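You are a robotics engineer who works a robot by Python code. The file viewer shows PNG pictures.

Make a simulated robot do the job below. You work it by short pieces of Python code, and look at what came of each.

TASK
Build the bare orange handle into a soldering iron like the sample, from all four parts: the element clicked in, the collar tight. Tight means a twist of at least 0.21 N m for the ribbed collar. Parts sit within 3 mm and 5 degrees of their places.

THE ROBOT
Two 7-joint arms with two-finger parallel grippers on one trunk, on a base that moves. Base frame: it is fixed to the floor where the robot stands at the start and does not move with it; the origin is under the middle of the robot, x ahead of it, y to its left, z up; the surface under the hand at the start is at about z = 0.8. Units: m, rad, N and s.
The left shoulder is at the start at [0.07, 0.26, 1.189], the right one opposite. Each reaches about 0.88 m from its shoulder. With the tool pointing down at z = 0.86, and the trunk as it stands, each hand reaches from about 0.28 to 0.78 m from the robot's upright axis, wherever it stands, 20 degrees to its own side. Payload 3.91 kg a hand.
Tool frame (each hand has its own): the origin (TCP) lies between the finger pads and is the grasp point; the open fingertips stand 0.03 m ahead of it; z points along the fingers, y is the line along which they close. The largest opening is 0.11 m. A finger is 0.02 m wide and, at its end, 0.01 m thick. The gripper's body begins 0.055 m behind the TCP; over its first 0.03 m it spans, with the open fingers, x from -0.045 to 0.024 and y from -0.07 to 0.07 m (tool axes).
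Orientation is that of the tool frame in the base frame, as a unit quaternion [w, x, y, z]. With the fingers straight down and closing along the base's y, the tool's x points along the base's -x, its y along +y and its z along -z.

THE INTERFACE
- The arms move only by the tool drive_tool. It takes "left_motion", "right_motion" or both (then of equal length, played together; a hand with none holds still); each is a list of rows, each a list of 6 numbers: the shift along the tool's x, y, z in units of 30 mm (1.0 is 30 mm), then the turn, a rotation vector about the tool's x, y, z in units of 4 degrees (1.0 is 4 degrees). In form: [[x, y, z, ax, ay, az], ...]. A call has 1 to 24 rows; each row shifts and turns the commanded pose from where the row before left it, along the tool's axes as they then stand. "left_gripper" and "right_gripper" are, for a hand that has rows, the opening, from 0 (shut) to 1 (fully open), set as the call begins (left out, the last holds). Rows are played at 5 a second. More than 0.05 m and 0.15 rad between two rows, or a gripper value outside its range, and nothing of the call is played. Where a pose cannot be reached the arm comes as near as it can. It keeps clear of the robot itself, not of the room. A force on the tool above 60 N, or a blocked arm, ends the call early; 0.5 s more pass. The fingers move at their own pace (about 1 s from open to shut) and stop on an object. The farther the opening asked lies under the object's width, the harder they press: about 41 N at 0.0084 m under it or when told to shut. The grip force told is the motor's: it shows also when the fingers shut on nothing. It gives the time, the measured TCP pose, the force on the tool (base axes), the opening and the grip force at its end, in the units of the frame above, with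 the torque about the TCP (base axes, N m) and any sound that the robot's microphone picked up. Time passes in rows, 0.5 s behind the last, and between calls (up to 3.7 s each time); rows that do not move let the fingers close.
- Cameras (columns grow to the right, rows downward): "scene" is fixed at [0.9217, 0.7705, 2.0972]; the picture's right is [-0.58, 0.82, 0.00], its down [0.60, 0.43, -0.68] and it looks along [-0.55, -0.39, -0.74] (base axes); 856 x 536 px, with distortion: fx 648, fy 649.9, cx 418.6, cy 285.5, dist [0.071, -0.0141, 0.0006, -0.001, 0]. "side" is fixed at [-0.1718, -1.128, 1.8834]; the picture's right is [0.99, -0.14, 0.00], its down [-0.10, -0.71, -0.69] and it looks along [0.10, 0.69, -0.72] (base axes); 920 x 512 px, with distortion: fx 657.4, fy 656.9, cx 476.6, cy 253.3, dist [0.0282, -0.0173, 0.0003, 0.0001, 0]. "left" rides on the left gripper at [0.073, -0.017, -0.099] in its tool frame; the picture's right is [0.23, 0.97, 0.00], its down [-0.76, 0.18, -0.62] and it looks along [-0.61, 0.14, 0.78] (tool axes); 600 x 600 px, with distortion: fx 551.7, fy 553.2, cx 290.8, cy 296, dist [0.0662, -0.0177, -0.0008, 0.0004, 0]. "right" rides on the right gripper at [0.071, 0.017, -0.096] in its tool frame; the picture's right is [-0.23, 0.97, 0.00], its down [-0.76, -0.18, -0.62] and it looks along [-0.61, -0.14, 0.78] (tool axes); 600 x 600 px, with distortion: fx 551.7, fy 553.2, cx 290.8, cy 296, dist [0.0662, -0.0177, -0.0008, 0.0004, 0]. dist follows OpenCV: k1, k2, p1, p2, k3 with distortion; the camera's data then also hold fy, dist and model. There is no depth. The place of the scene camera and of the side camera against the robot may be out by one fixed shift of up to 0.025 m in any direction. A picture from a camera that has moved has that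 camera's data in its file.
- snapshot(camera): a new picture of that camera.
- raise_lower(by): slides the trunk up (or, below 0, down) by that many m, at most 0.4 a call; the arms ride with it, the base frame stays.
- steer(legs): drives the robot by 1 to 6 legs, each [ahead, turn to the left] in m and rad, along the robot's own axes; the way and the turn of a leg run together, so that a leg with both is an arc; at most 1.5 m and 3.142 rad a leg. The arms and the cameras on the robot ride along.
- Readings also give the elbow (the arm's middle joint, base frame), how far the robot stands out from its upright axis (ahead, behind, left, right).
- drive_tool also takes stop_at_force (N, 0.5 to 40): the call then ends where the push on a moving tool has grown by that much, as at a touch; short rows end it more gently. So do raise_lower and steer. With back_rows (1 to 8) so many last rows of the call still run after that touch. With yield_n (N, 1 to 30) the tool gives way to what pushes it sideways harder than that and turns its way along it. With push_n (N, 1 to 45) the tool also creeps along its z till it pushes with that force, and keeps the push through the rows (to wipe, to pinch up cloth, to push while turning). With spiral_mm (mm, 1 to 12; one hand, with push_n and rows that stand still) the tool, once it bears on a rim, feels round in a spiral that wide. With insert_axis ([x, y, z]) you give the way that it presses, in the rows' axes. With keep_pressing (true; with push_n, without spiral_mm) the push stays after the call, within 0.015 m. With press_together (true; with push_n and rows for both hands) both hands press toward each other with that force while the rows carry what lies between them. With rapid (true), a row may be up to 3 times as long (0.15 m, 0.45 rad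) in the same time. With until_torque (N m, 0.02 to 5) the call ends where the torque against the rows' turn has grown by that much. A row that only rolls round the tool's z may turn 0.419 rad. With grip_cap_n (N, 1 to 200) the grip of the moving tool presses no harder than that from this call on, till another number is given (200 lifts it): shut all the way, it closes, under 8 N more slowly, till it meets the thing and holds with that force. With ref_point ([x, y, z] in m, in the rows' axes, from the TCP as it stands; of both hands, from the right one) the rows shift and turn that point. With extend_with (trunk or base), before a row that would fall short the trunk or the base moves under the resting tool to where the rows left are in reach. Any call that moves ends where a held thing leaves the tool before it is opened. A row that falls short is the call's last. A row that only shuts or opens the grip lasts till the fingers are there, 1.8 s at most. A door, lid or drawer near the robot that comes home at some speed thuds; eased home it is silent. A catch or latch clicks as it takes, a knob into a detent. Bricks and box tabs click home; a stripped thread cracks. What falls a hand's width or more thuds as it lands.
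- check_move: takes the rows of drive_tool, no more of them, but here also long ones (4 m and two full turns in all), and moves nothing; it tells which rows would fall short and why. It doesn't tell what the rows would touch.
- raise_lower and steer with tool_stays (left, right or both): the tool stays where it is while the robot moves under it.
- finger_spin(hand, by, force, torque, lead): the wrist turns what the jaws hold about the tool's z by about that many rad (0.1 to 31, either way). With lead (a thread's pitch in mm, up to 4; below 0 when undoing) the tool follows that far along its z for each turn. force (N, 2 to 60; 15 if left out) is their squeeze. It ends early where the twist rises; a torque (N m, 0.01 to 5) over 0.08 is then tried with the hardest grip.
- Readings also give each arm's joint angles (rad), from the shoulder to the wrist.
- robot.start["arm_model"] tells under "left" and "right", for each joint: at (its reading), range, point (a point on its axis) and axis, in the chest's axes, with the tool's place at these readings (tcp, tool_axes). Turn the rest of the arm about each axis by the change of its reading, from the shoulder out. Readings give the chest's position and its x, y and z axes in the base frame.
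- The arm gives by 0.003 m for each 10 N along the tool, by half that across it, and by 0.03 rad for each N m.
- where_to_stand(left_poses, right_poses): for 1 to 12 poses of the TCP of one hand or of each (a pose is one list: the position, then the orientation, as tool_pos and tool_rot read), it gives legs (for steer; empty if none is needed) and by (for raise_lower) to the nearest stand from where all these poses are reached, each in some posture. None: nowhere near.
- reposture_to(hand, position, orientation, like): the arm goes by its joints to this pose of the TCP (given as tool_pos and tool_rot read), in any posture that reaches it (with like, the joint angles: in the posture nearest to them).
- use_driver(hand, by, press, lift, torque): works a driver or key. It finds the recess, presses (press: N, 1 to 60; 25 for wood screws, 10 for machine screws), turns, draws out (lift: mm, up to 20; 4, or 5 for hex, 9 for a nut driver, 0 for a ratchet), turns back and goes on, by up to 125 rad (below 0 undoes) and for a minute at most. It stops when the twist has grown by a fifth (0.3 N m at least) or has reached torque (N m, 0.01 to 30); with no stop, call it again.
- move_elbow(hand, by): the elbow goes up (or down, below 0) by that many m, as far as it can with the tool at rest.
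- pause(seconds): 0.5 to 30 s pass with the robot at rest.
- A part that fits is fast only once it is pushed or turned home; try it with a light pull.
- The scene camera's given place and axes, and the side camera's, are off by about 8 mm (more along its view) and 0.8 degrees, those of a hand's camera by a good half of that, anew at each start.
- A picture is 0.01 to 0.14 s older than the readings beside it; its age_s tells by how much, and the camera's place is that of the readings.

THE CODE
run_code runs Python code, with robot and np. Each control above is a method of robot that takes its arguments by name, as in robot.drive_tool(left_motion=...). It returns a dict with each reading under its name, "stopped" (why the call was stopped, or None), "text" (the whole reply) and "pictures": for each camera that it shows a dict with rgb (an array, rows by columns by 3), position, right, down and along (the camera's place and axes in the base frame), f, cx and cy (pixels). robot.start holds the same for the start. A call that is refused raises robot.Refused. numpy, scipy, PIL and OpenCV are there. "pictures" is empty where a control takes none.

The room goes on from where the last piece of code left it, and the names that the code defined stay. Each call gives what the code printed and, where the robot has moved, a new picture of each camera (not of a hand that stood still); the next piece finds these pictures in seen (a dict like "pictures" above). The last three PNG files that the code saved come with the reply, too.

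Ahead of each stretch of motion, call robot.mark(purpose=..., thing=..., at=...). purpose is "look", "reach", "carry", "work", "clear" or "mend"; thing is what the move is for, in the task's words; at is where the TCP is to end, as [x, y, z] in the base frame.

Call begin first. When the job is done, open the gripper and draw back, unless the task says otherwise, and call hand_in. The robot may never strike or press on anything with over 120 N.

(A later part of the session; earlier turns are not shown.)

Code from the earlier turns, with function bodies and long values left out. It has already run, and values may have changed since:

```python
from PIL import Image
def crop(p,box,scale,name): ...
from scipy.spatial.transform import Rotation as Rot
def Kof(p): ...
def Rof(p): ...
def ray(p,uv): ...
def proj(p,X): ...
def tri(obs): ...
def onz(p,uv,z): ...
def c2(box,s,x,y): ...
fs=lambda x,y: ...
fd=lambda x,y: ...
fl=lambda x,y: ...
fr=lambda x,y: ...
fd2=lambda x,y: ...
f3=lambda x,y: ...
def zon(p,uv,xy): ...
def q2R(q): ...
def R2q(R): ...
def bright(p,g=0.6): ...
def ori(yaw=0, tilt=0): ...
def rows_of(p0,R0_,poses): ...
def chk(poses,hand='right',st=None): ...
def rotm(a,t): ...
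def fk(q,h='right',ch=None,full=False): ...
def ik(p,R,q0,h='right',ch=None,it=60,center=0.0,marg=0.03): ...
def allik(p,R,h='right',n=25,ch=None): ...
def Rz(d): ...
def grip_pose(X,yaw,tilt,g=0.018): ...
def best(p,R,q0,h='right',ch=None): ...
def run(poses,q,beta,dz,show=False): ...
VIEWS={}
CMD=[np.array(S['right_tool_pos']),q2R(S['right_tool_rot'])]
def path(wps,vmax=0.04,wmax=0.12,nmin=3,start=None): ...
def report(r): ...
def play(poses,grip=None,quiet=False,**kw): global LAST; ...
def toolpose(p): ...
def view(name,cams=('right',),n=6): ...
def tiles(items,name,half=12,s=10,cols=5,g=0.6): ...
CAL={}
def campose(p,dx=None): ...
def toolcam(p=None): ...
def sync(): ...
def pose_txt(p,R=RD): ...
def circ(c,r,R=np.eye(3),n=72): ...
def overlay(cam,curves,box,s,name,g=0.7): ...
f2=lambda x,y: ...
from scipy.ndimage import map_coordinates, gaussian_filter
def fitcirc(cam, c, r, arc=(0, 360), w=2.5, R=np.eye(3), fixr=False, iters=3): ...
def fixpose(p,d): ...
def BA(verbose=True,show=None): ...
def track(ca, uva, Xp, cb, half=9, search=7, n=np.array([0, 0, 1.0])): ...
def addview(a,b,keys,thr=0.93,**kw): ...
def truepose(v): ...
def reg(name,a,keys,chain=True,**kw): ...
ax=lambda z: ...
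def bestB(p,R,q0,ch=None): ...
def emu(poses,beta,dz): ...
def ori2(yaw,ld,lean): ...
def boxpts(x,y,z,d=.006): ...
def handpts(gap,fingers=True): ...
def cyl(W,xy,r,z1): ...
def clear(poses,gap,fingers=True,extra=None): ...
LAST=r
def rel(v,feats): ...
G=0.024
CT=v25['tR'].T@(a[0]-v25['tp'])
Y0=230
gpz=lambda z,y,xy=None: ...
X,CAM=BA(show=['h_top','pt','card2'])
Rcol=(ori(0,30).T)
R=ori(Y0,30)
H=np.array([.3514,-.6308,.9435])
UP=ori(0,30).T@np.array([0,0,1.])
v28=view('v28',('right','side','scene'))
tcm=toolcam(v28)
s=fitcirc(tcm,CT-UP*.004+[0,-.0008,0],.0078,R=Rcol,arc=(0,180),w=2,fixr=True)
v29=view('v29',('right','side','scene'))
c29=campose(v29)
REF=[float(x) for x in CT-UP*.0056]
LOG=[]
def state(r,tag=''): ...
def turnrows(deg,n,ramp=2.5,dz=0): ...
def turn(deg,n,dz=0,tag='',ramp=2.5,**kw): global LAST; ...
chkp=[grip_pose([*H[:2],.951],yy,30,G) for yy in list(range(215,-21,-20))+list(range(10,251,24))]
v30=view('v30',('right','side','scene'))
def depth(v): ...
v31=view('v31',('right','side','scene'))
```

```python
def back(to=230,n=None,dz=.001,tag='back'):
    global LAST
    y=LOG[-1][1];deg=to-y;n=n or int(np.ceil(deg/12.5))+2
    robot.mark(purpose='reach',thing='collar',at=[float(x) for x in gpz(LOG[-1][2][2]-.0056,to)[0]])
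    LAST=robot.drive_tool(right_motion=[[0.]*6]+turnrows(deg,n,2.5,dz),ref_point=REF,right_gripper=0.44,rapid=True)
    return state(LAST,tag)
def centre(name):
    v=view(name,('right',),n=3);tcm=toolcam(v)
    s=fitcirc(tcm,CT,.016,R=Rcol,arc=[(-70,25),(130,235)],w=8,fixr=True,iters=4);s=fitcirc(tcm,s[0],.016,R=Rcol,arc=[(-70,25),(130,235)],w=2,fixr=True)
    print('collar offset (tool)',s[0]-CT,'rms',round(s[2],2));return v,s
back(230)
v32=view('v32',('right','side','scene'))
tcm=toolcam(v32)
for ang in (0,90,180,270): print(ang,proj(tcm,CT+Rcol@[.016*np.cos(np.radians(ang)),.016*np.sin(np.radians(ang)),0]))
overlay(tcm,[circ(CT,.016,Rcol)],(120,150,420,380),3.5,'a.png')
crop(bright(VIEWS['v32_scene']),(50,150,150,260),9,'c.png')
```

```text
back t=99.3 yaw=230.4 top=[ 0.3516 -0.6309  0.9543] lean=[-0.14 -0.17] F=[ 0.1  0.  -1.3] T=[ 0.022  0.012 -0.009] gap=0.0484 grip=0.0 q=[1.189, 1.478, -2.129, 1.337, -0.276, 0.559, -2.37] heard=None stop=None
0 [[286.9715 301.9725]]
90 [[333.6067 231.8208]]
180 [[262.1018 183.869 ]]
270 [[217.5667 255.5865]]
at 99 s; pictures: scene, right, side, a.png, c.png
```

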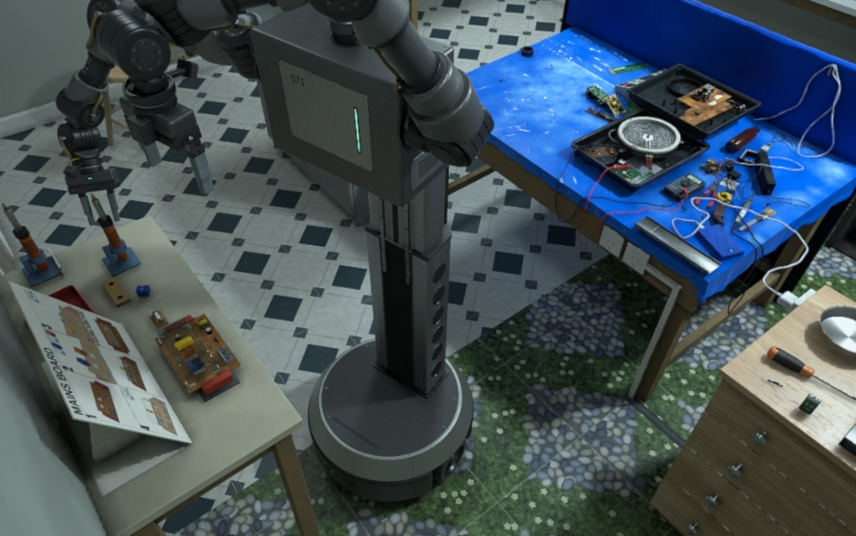

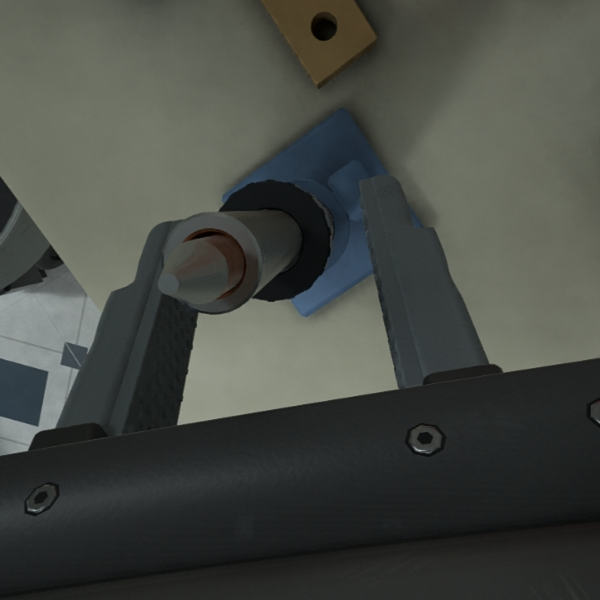

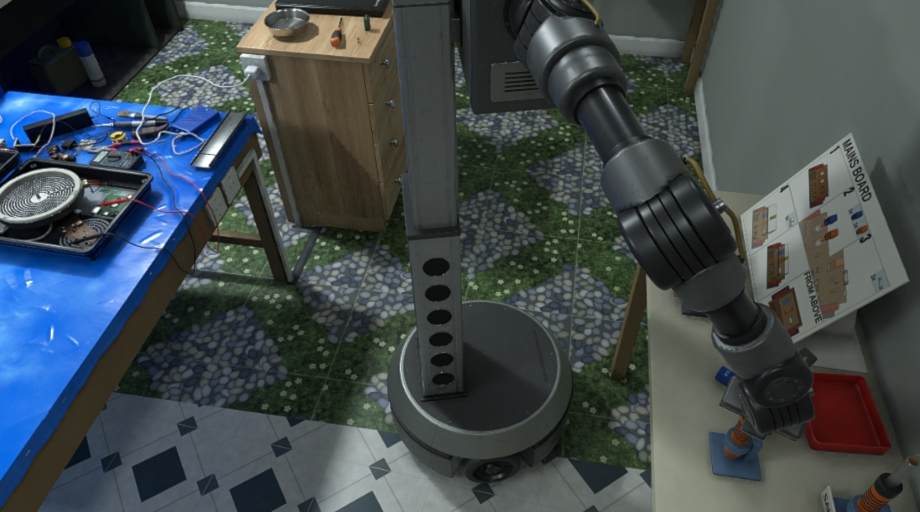

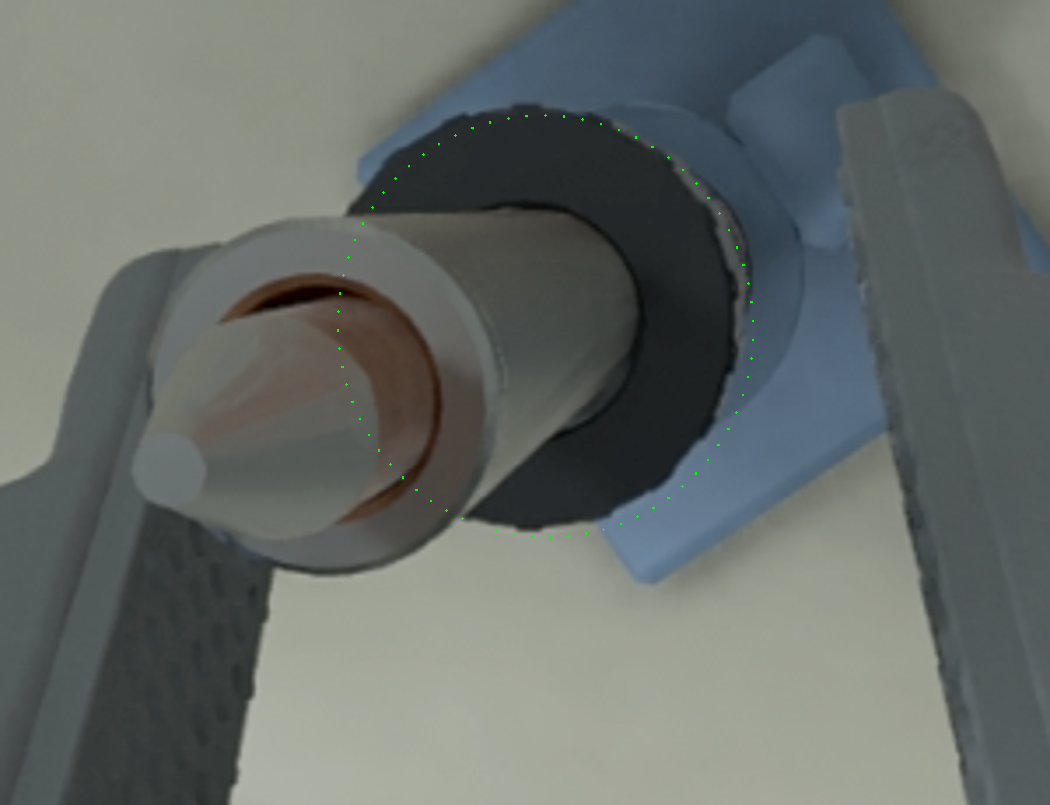

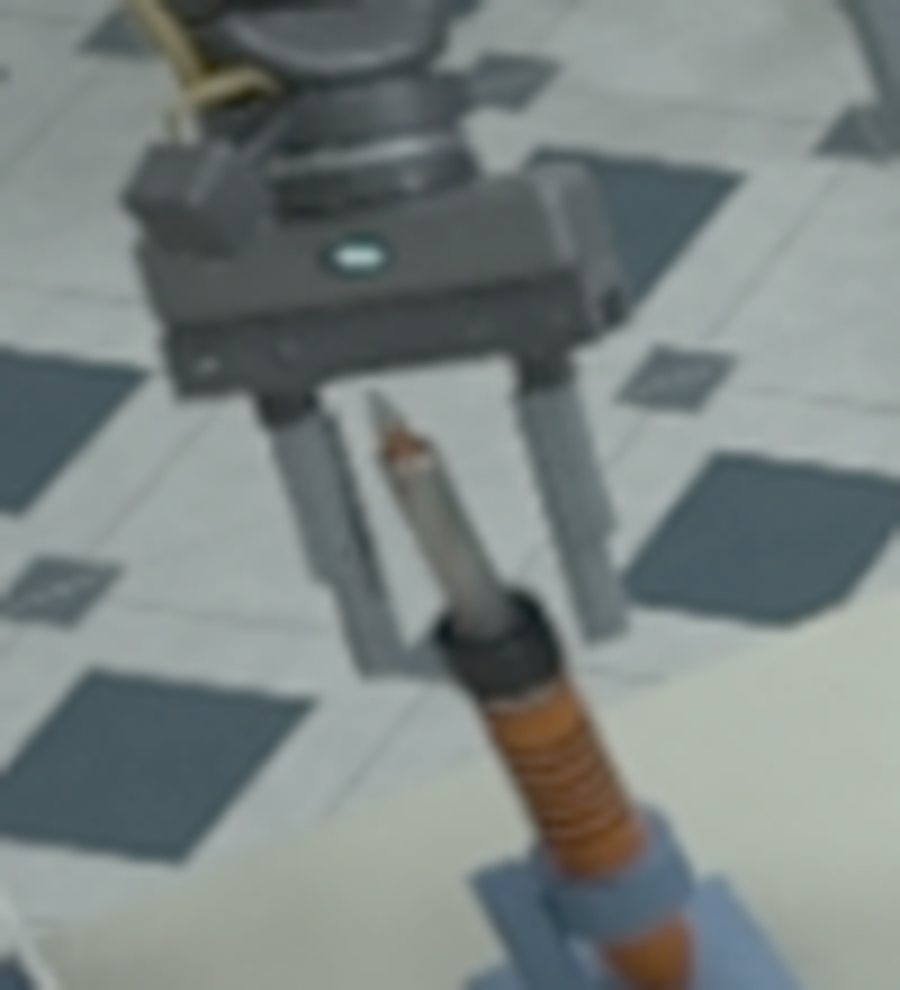

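```python
def centre(name):
    v=view(name,('right',),n=3);tcm=toolcam(v);arcs=[(-10,70),(150,225)]
    s=fitcirc(tcm,CT,.016,R=Rcol,arc=arcs,w=8,fixr=True,iters=4);s=fitcirc(tcm,s[0],.016,R=Rcol,arc=arcs,w=2)
    print('  collar offset (level axes)',Rcol.T@(s[0]-CT),'r',round(s[1],5),'rms',round(s[2],2));return v,s
def stroke(tag,deg=186,shift=None):
    global LAST
    robot.mark(purpose='work',thing='collar',at=[float(x) for x in gpz(LOG[-1][2][2]-.0064,LOG[-1][1]-deg)[0]])
    rows=[[0.]*6]+turnrows(-deg,23,1.5)
    if shift is not None:
        for i in (1,2): rows[i][:3]=[float(a+b/.03/2) for a,b in zip(rows[i][:3],shift)]
    LAST=robot.drive_tool(right_motion=rows,ref_point=REF,right_gripper=0.0,grip_cap_n=22,push_n=3,insert_axis=[float(x) for x in -UP],until_torque=0.2)
    return state(LAST,tag)
centre('v32')
stroke('s2')
v33,s=centre('v33');view('v33',('side','scene'))
print(depth(v32),depth(v33),toolpose(v33)[0]+toolpose(v33)[1]@CT)
crop(bright(v33),(60,150,400,400),3,'a.png')
crop(bright(VIEWS['v33_side']),(700,350,800,460),9,'c.png')
```

```text
collar offset (level axes) [-0.0009 -0.0011 -0.    ] r 0.01598 rms 0.24
s2 t=106.1 yaw=44.3 top=[ 0.3517 -0.6293  0.954 ] lean=[-0.    0.06] F=[-2.2  3.4  2. ] T=[0.064 0.01  0.066] gap=0.0312 grip=19.9 q=[1.121, 1.042, -1.688, 1.251, -1.48, -0.323, 1.096] heard=None stop=None
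  collar offset (level axes) [-0.0008 -0.0001 -0.    ] r 0.01601 rms 0.33
((array([ 0.0347, -0.0014, -0.0339]), np.float64(0.008089084238650379), np.float64(0.11555836608668166)), np.float64(0.06399278426428234)) ((array([ 0.0328, -0.0002, -0.035 ]), np.float64(0.0070014430225048595), np.float64(0.1994783476584379)), np.float64(0.05105886501398768)) [ 0.3511 -0.6304  0.9548]
at 106 s; pictures: scene, right, side, a.png, c.png
```

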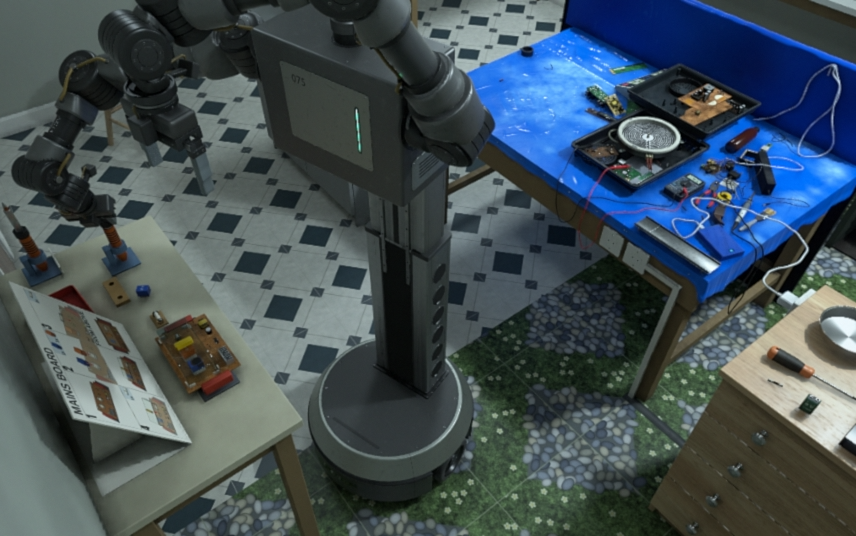

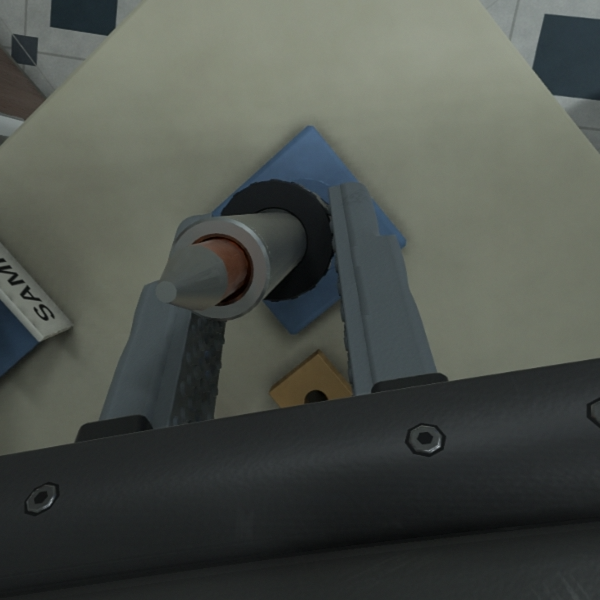

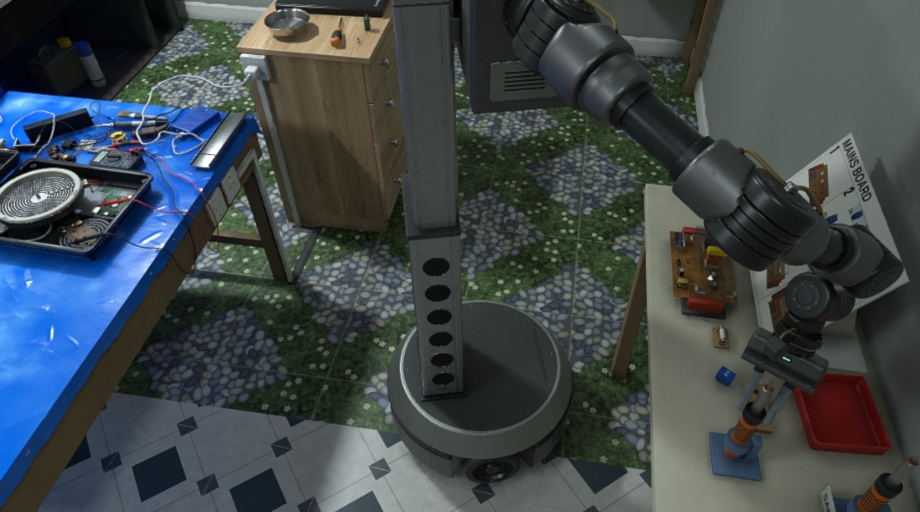

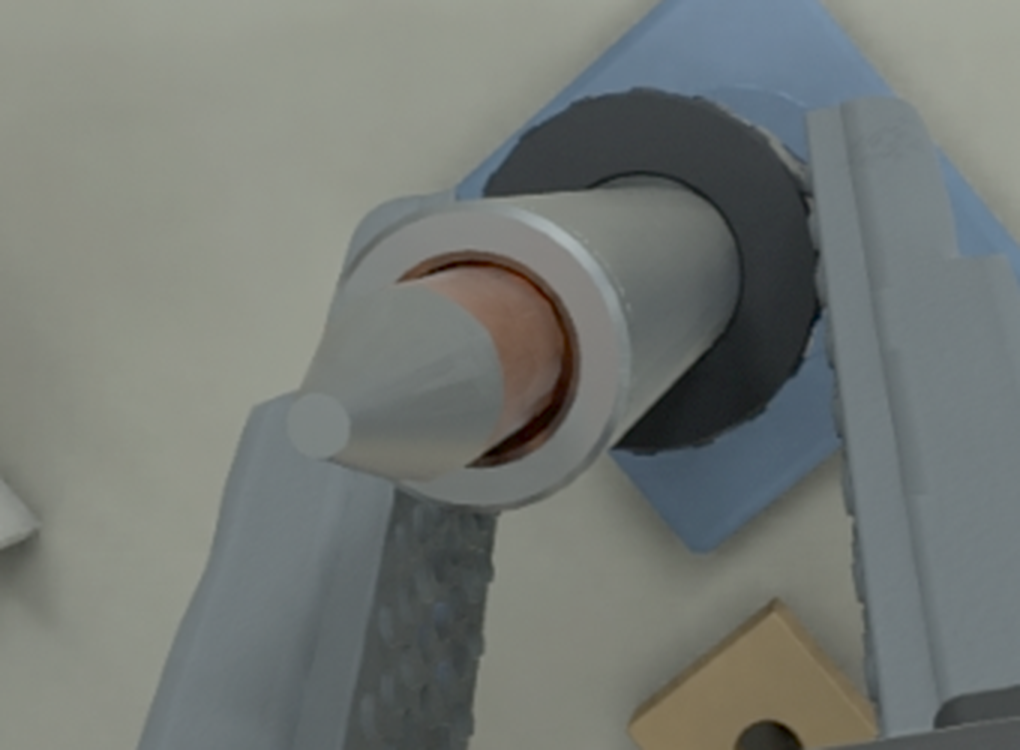

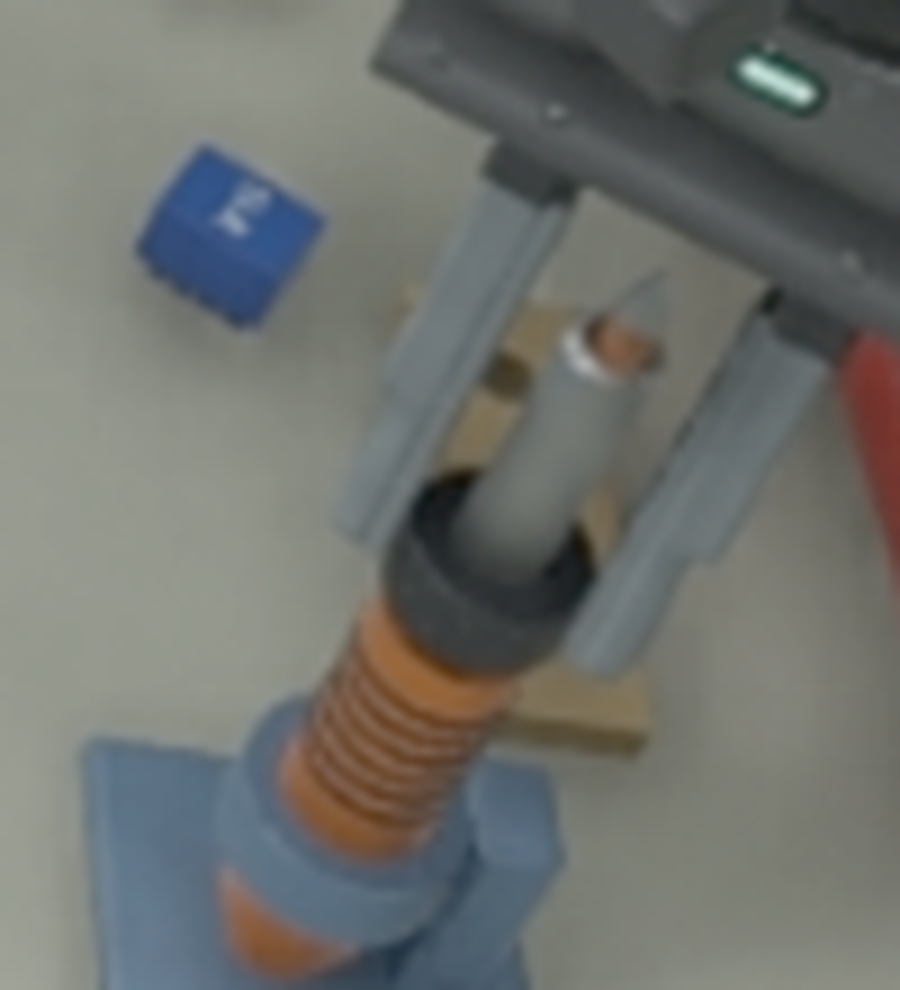

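```python
def back(to=243,dz=.001,shift=(0,0),tag='back'):
    global LAST
    y=LOG[-1][1];deg=to-y;n=int(np.ceil(abs(deg)/12.5))+2
    robot.mark(purpose='reach',thing='collar',at=[float(x) for x in gpz(LOG[-1][2][2]-.0056,to)[0]])
    rows=turnrows(deg,n,2.5,dz);R=q2R(LAST['right_tool_rot'])
    for row in rows:
        row[:3]=[float(a+b) for a,b in zip(row[:3],R.T@np.r_[shift,0]/.03/n)];R=R@Rot.from_rotvec(np.radians(np.array(row[3:])*4)).as_matrix()
    LAST=robot.drive_tool(right_motion=[[0.]*6]+rows,ref_point=REF,right_gripper=0.42,rapid=True)
    return state(LAST,tag)
back(243,shift=(-.0001,.0011))
v,s=centre('v34');assert LAST['stopped'] is None and np.linalg.norm(s[0]-CT)<.0025
stroke('s3')
v35,s=centre('v35');view('v35',('side','scene'))
if LAST['stopped'] is None and LOG[-1][4][2]<.13:
    back(243)
    v,s=centre('v36');assert LAST['stopped'] is None and np.linalg.norm(s[0]-CT)<.0025
    stroke('s4')
v37,s=centre('v37');view('v37',('side','scene'))
Image.fromarray(np.hstack([np.array(crop(bright(VIEWS[v+'_side']),(730,375,785,445),8,'c.png')) for v in ('v33','v35','v37')])).save('c.png')
```

```text
back t=111.1 yaw=242.8 top=[ 0.3529 -0.6313  0.9541] lean=[-0.23  0.12] F=[ 0.3 -0.5  0.1] T=[-0.013 -0.045 -0.004] gap=0.0467 grip=0.1 q=[1.112, 1.417, -1.998, 1.22, -0.454, 0.675, -2.644] heard=None stop=None
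  collar offset (level axes) [-0.0004 -0.0007 -0.    ] r 0.01604 rms 0.31
s3 t=117.5 yaw=57.1 top=[ 0.3502 -0.6303  0.9517] lean=[0.09 0.24] F=[-3.7  0.1  1.9] T=[-0.033  0.142  0.037] gap=0.0308 grip=19.4 q=[1.035, 1.084, -1.574, 1.379, -1.485, -0.482, 0.969] heard=None stop=None
  collar offset (level axes) [ 0.0001 -0.0001 -0.    ] r 0.01602 rms 0.31
back t=121.9 yaw=242.9 top=[ 0.3526 -0.6303  0.9552] lean=[-0.08  0.09] F=[-0.9  0.4  0.2] T=[-0.018  0.027 -0.001] gap=0.0457 grip=0.0 q=[1.11, 1.421, -1.983, 1.225, -0.473, 0.672, -2.651] heard=None stop=None
  collar offset (level axes) [-0.0001 -0.0005  0.    ] r 0.01577 rms 0.38
s4 t=128.3 yaw=57.1 top=[ 0.3515 -0.6304  0.9544] lean=[ 0.12 -0.04] F=[-0.2  1.   0.9] T=[ 0.064 -0.009 -0.022] gap=0.0309 grip=20.2 q=[1.052, 1.089, -1.595, 1.386, -1.48, -0.471, 0.97] heard=None stop=None
  collar offset (level axes) [-0.0001  0.0002  0.    ] r 0.0158 rms 0.39
at 128 s; pictures: scene, right, side, c.png
```

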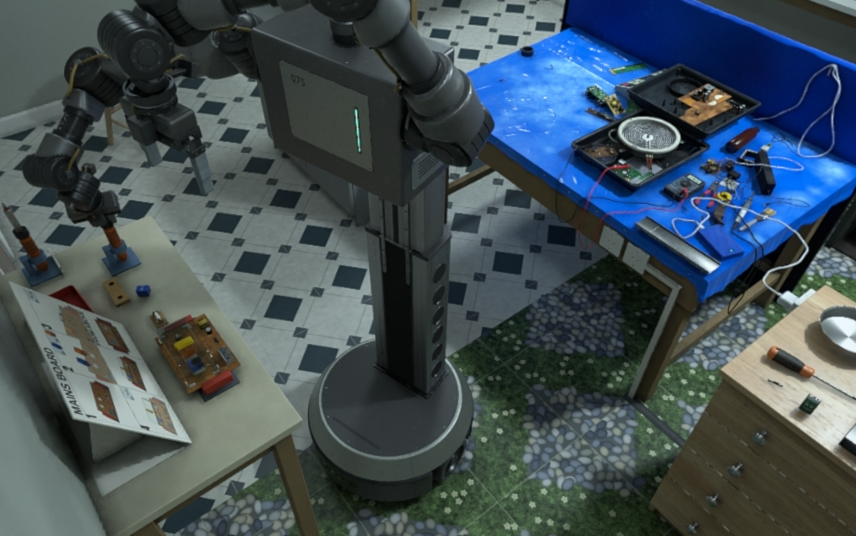

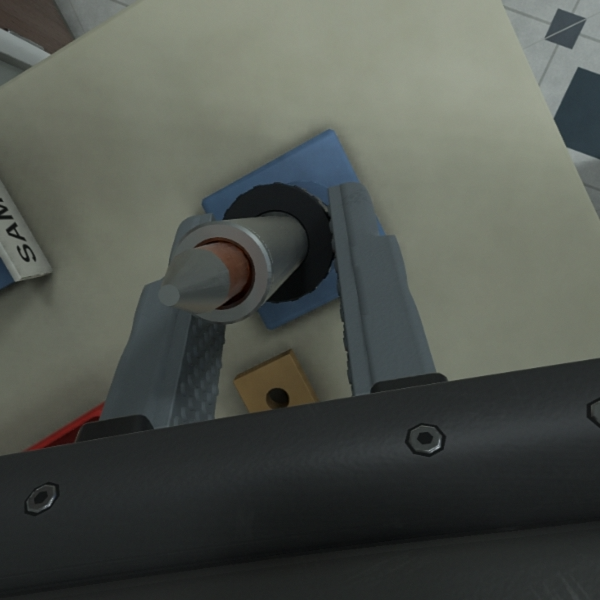

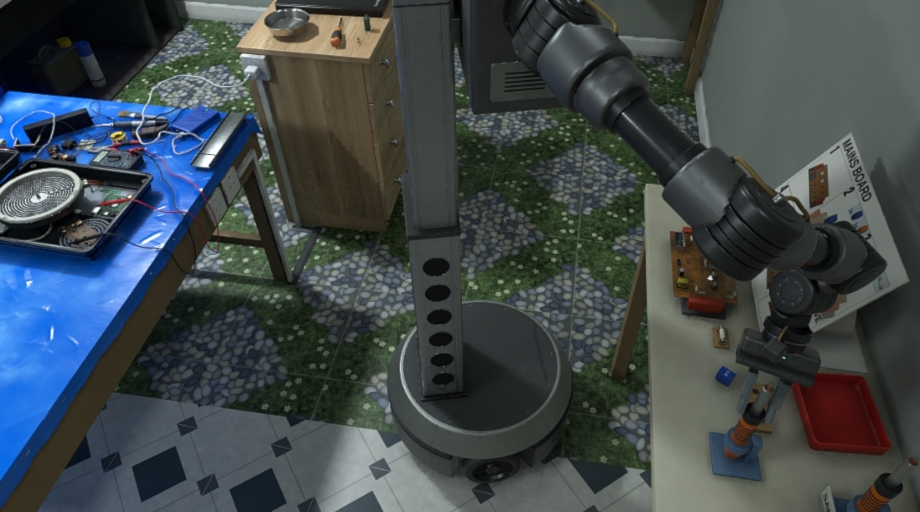

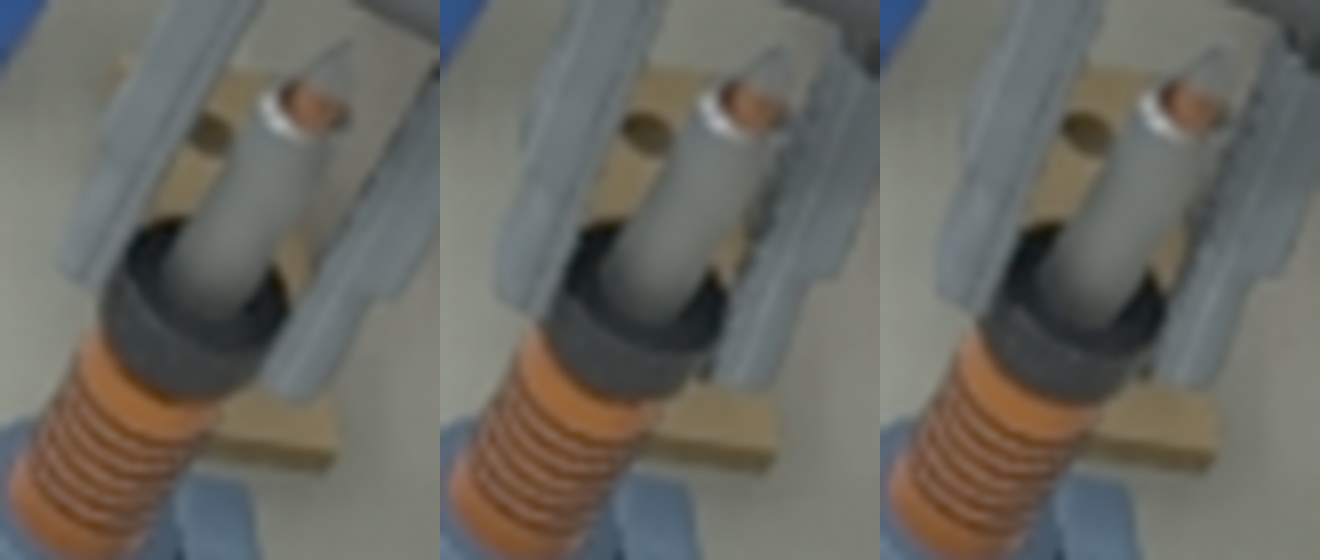

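```python
def collar_bottom(p,cam,xy,angs):
    c=dict(cam);img=p['rgb'].astype(float);red=img[...,0]-img[...,2];out=[]
    zs=np.arange(.918,.95,.0001)
    for a in angs:
        P_=np.c_[np.full_like(zs,xy[0]+.016*np.cos(np.radians(a))),np.full_like(zs,xy[1]+.016*np.sin(np.radians(a))),zs]
        uv=proj(c,P_);v=map_coordinates(red,[uv[:,1],uv[:,0]],order=3)
        i0=v.argmax();h=(v[i0]+v[-1])/2;out.append(zs[i0+np.argmax(v[i0:]<h)])
    return round(float(np.mean(out)),4)
for v in ('v31','v33','v35','v37'): print(v,collar_bottom(VIEWS[v+'_side'],CAM['v0_side'],H,range(200,245,4)))
print('sample',collar_bottom(VIEWS['v37_side'],CAM['v0_side'],X['s_ctop'],range(185,230,4)),X['s_ctop'])
```

```text
v31 0.9351
v33 0.9354
v35 0.935
v37 0.9347
sample 0.9334 [ 0.4979 -0.7693  0.9507]
at 128 s; pictures: none, as the robot has not moved
```

```python
def prof(p,cam,xy,angs,r=.016):
    img=p['rgb'].astype(float).mean(2);zs=np.arange(.925,.968,.0002);o=[]
    for a in angs:
        P_=np.c_[np.full_like(zs,xy[0]+r*np.cos(np.radians(a))),np.full_like(zs,xy[1]+r*np.sin(np.radians(a))),zs]
        uv=proj(cam,P_);o.append(map_coordinates(img,[uv[:,1],uv[:,0]],order=3))
    return zs,np.mean(o,0)
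def ctop(p,xy=H,angs=range(190,235,3)):
    z,v=prof(p,CAM['v0_side'],xy,angs);m=z>.942;z,v=z[m],v[m];i=v.argmax();h=(v[i]+v[i:].min())/2;return round(float(z[i+np.argmax(v[i:]<h)]),4)
for v in ('v31','v33','v35','v37'): print(v,ctop(VIEWS[v+'_side']),prof(VIEWS[v+'_side'],CAM['v0_side'],H,range(190,235,3))[1][::10].round())
print('sample',ctop(VIEWS['v37_side'],X['s_ctop'],range(175,220,3)))
ims=[]
for v in ('v31','v37'):
    c=dict(CAM['v0_side']);c['rgb']=VIEWS[v+'_side']['rgb']
    overlay(c,[circ([*H[:2],.956],.016,n=30),circ([*H[:2],.937],.016,n=30)],(735,395,775,435),14,'a.png',g=.5);ims.append(np.array(Image.open('a.png')))
Image.fromarray(np.hstack(ims)).save('a.png')
```

```text
v31 0.952 [63. 62. 62. 59. 46. 33. 30. 30. 30. 33. 35. 34. 30. 28. 27. 28. 27. 22. 20. 19. 19. 21.]
v33 0.9574 [63. 62. 62. 60. 47. 31. 24. 24. 24. 24. 24. 24. 25. 25. 27. 28. 23. 17. 15. 15. 17. 20.]
v35 0.956 [63. 62. 62. 60. 49. 34. 26. 25. 26. 26. 26. 25. 25. 26. 27. 23. 16. 13. 13. 15. 19. 22.]
v37 0.9554 [63. 62. 62. 60. 49. 33. 25. 24. 25. 26. 25. 25. 24. 26. 26. 21. 15. 13. 14. 17. 20. 22.]
sample 0.9678
at 128 s; pictures: a.png
```

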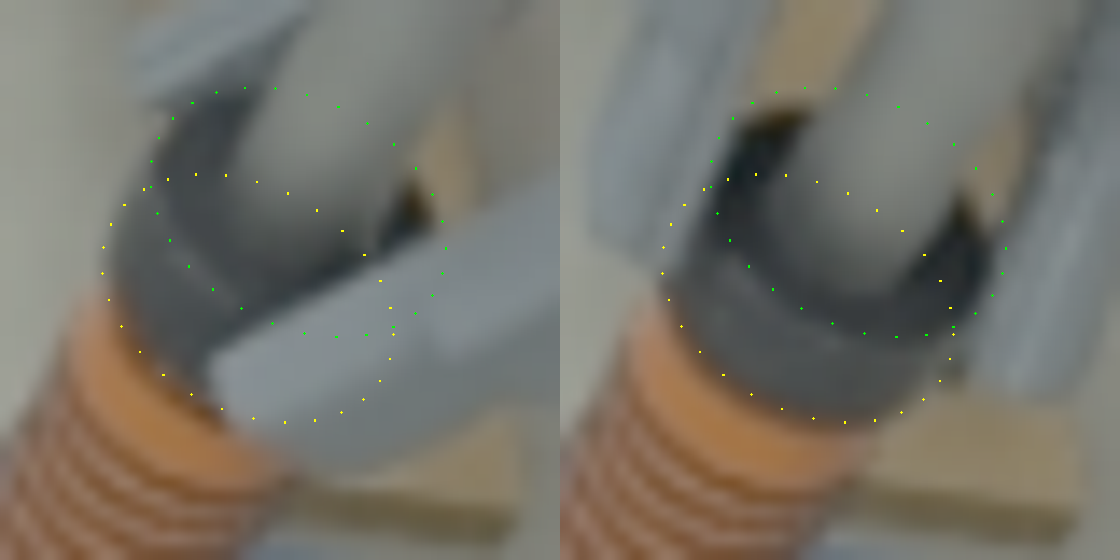

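```python
for i in (5,6,7):
    back(243,dz=.0003)
    v,s=centre(f'b{i}');assert LAST['stopped'] is None and np.linalg.norm(s[0]-CT)<.0025
    stroke(f's{i}')
    v,s=centre(f'w{i}');view(f'w{i}',('side',));print('  top',ctop(VIEWS[f'w{i}_side']))
    if LAST['stopped'] is not None or LOG[-1][4][2]>.13 or LAST.get('heard'): break
crop(bright(v),(60,150,400,400),3,'a.png')
```

```text
back t=132.6 yaw=242.7 top=[ 0.3512 -0.6322  0.9524] lean=[-0.25 -0.05] F=[-0.2  0.7 -0.4] T=[ 0.003  0.015 -0.046] gap=0.0465 grip=0.1 q=[1.052, 1.419, -1.925, 1.213, -0.473, 0.677, -2.658] heard=None stop=None
  collar offset (level axes) [-0.0012 -0.0005  0.    ] r 0.01586 rms 0.31
s5 t=139.2 yaw=57.1 top=[ 0.3519 -0.6319  0.9528] lean=[0.21 0.02] F=[-1.9  2.2  0.9] T=[ 0.055 -0.015  0.023] gap=0.0313 grip=19.4 q=[1.045, 1.086, -1.588, 1.381, -1.482, -0.473, 0.967] heard=None stop=None
  collar offset (level axes) [-0.0001  0.0002  0.    ] r 0.01583 rms 0.35
  top 0.954
back t=143.6 yaw=242.6 top=[ 0.352  -0.6301  0.9519] lean=[-0.08  0.15] F=[ 1.6 -1.1 -0.6] T=[ 0.063  0.041 -0.008] gap=0.0463 grip=0.1 q=[1.094, 1.415, -1.983, 1.215, -0.456, 0.677, -2.644] heard=None stop=None
  collar offset (level axes) [-0.0009 -0.0005 -0.    ] r 0.01585 rms 0.26
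s6 t=149.6 yaw=111.7 top=[ 0.3522 -0.6317  0.9504] lean=[-0.22  0.25] F=[-1.2  1.8  1.6] T=[ 0.04  -0.081 -0.305] gap=0.0308 grip=19.6 q=[0.941, 1.361, -1.689, 1.808, -0.848, -0.808, -0.037] heard=None stop=stopped in row 19 (right hand): the torque grew by the amount asked; the commanded pose is now the measured one
  collar offset (level axes) [ 0.0003 -0.     -0.    ] r 0.01597 rms 0.3
  top 0.9546
at 150 s; pictures: scene, right, side, a.png
```

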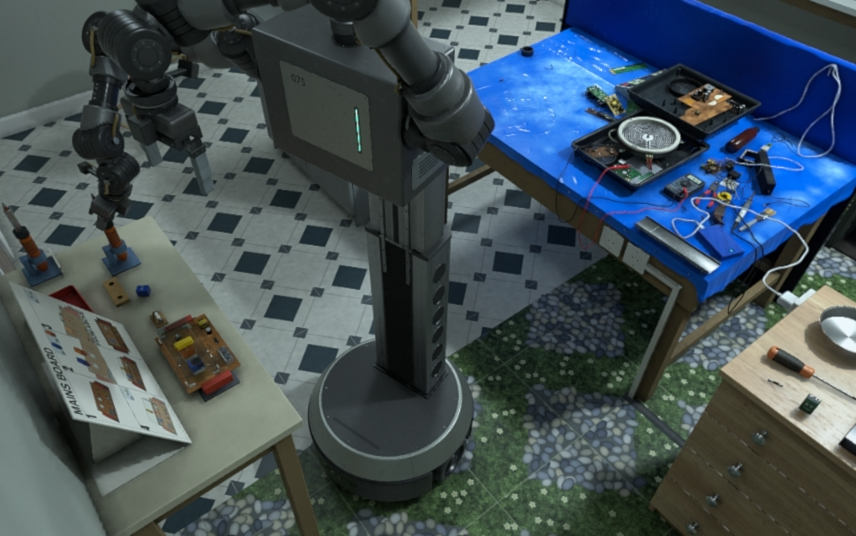

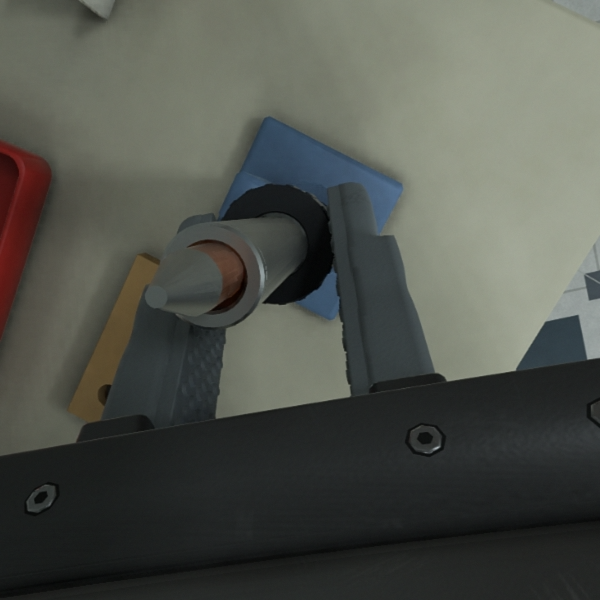

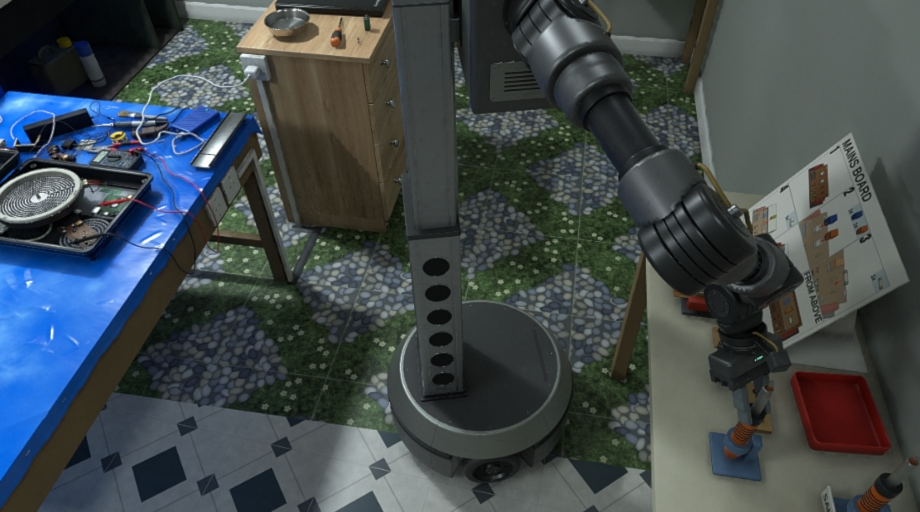

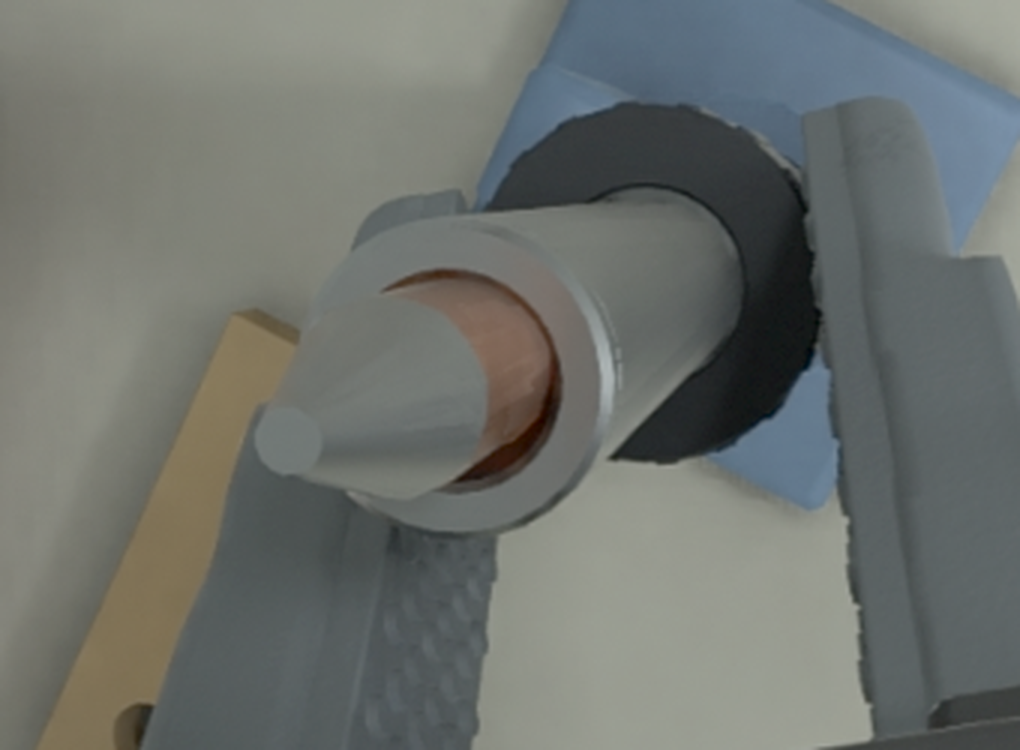

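```python
robot.mark(purpose='work',thing='collar',at=[float(x) for x in LAST['right_tool_pos']])
for i in range(4):
    Tz=LOG[-1][4][2]
    LAST=robot.drive_tool(right_motion=turnrows(-(1.8 if i==0 else 1.2),5,1.5)+[[0.]*6]*3,ref_point=REF,until_torque=float(0.5-Tz))
    y,a,F,T=state(LAST,f't{i}');print([l for l in LAST['text'].split('\n') if 'mean' in l or 'right_torque' in l])
    if T[2]>=.3 or LAST['stopped'] or LAST.get('heard'): break
v40=view('v40',('right','side','scene'))
Image.fromarray(np.hstack([np.array(crop(bright(v,.5),(210,170,350,320),4,'a.png')) for v in (VIEWS['w6'],v40)])).save('a.png')
```

```text
t0 t=151.2 yaw=111.0 top=[ 0.3523 -0.6319  0.9504] lean=[-0.18  0.32] F=[-1.7 -1.4  0.5] T=[-0.073  0.116  0.225] gap=0.0308 grip=19.3 q=[0.942, 1.356, -1.686, 1.806, -0.869, -0.808, -0.016] heard=None stop=None
['left_mean force: [0.04, 0.09, 0.24]', 'right_mean force: [-2.21, -1.11, 0.4]', 'right_torque: [-0.1, 0.14, 0.2]']
t1 t=152.9 yaw=109.6 top=[ 0.3523 -0.6319  0.9504] lean=[-0.01  0.28] F=[-2.3 -0.8 -0.9] T=[0.022 0.091 0.259] gap=0.0308 grip=19.7 q=[0.946, 1.347, -1.679, 1.799, -0.899, -0.806, 0.023] heard=None stop=None
['left_mean force: [0.13, -0.06, -0.36]', 'right_mean force: [-2.25, -0.47, 0.32]', 'right_torque: [0.02, 0.13, 0.23]']
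t2 t=154.6 yaw=108.9 top=[ 0.3528 -0.6312  0.9503] lean=[0.14 0.27] F=[-2.7  1.9 -0.4] T=[-0.013 -0.233  0.283] gap=0.0308 grip=19.3 q=[0.948, 1.344, -1.676, 1.796, -0.915, -0.805, 0.044] heard=None stop=None
['left_mean force: [0.53, -0.23, 0.01]', 'right_mean force: [-2.16, 0.44, 0.15]', 'right_torque: [0.02, -0.19, 0.26]']
t3 t=157.1 yaw=107.6 top=[ 0.3528 -0.6313  0.9502] lean=[0.17 0.05] F=[-1.4 -0.3  0.7] T=[-0.018  0.171  0.187] gap=0.0308 grip=19.6 q=[0.949, 1.337, -1.67, 1.789, -0.939, -0.799, 0.075] heard=None stop=None
['left_mean force: [0.3, 0.23, -0.19]', 'right_mean force: [-1.27, 0.18, 0.25]', 'right_torque: [-0.03, 0.19, 0.17]']
at 157 s; pictures: scene, right, side, a.png
```

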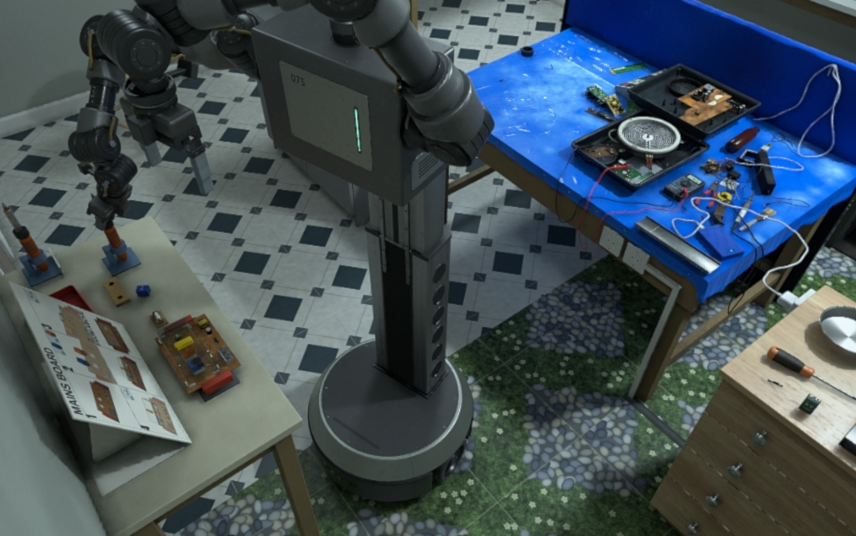

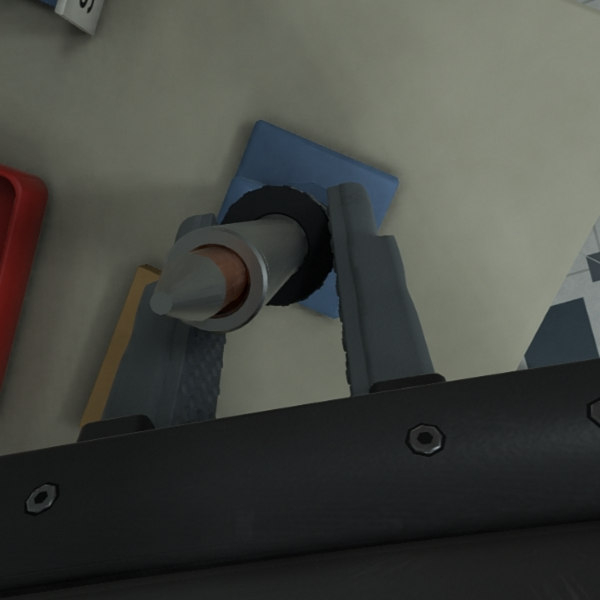

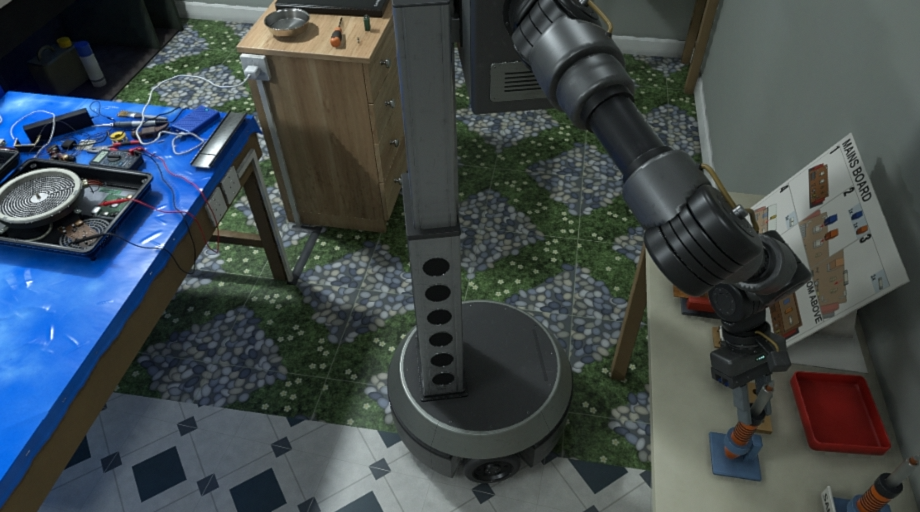

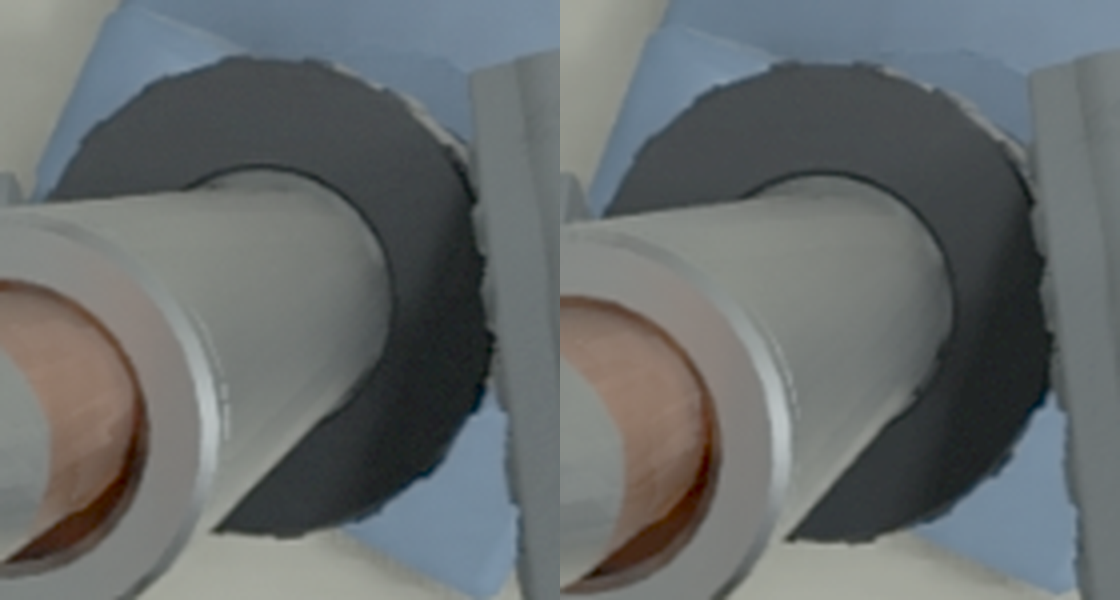

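```python
def ribs(v):
    tcm=toolcam(v);arcs=[(-10,70),(150,225)]
    s=fitcirc(tcm,CT,.016,R=Rcol,arc=arcs,w=8,fixr=True,iters=4);s=fitcirc(tcm,s[0],.016,R=Rcol,arc=arcs,w=2)
    img=v['rgb'].astype(float).mean(2);out=[];A=[]
    for lo,hi in [(-5,60),(178,232)]:
        a=np.radians(np.arange(lo,hi,.25));u=np.c_[np.cos(a),np.sin(a),0*a]@Rcol.T
        g=lambda d:map_coordinates(img,proj(tcm,s[0]+(s[1]+d)*u)[:,::-1].T,order=3)
        f=(g(.0001)-g(-.001))/np.maximum(g(.001)-g(-.001),5);f=f-np.polyval(np.polyfit(a,f,2),a);out.append(f);A.append(a)
    f=np.concatenate(out);a=np.concatenate(A)
    return {n:np.mean(f*np.exp(-1j*n*a)) for n in (20,22,24,26,28)}
def ribphase(v):
    z=ribs(v)[24];R=toolpose(v)[1];yaw=np.degrees(np.arctan2(R[1,1],R[0,1]))-90
    ph=-np.degrees(np.angle(z))/24;return round(yaw%360,2),round(ph%15,2),round((ph+yaw)%15,2),round(abs(z),3)
print({k:round(abs(x),3) for k,x in ribs(v40).items()})
for k in ('w5','b6','w6','v40'): print(k,'yaw, rib in hand, rib in room, amp',ribphase(VIEWS[k]))
```

```text
{20: np.float64(0.124), 22: np.float64(0.062), 24: np.float64(0.011), 26: np.float64(0.019), 28: np.float64(0.024)}
w5 yaw, rib in hand, rib in room, amp (np.float64(57.11), np.float64(2.55), np.float64(14.66), np.float64(0.015))
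b6 yaw, rib in hand, rib in room, amp (np.float64(242.62), np.float64(11.4), np.float64(14.02), np.float64(0.024))
w6 yaw, rib in hand, rib in room, amp (np.float64(111.63), np.float64(12.4), np.float64(4.03), np.float64(0.009))
v40 yaw, rib in hand, rib in room, amp (np.float64(107.7), np.float64(9.29), np.float64(11.99), np.float64(0.011))
at 157 s; pictures: none, as the robot has not moved
```

```python
def ribphase(v):
    z=ribs(v)[20];R=toolpose(v)[1];yaw=np.degrees(np.arctan2(R[1,1],R[0,1]))-90
    ph=-np.degrees(np.angle(z))/20;return np.array([yaw%360,ph%18,(ph+yaw)%18,abs(z)]).round(2)
for k in ('v31','v32','w5','b6','w6','v40'): print(k,'yaw, rib in hand, rib in room, amp',ribphase(VIEWS[k]))
```

```text
v31 yaw, rib in hand, rib in room, amp [349.93   2.02   9.95   0.15]
v32 yaw, rib in hand, rib in room, amp [230.32   1.5   15.81   0.15]
w5 yaw, rib in hand, rib in room, amp [57.11 13.08 16.19  0.15]
b6 yaw, rib in hand, rib in room, amp [242.62   7.69  16.3    0.13]
w6 yaw, rib in hand, rib in room, amp [111.63   6.87  10.51   0.14]
v40 yaw, rib in hand, rib in room, amp [107.7    8.85   8.56   0.12]
at 157 s; pictures: none, as the robot has not moved
```

```python
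robot.mark(purpose='work',thing='collar',at=[float(x) for x in LAST['right_tool_pos']])
LAST=robot.drive_tool(right_motion=[[0.]*6]*2+turnrows(-6,10,1.5)+[[0.]*6]*2,ref_point=REF,right_gripper=0.0,grip_cap_n=36,until_torque=0.3)
y,a,F,T=state(LAST,'firm');print([l for l in LAST['text'].split('\n') if 'right_mean' in l or 'right_torque' in l])
v41=view('v41',('right','side','scene'));print(ribphase(v41))
```

```text
firm t=158.8 yaw=106.3 top=[ 0.3527 -0.6314  0.9503] lean=[0.2  0.24] F=[-0.9  0.7  0.7] T=[ 0.087 -0.021 -0.112] gap=0.0302 grip=32.1 q=[0.949, 1.328, -1.663, 1.78, -0.965, -0.794, 0.11] heard=None stop=stopped in row 6 (right hand): the torque grew by the amount asked; the commanded pose is now the measured one
['right_torque: [0.09, -0.01, -0.12]']
[106.35   8.89   7.25   0.13]
at 159 s; pictures: scene, side
```

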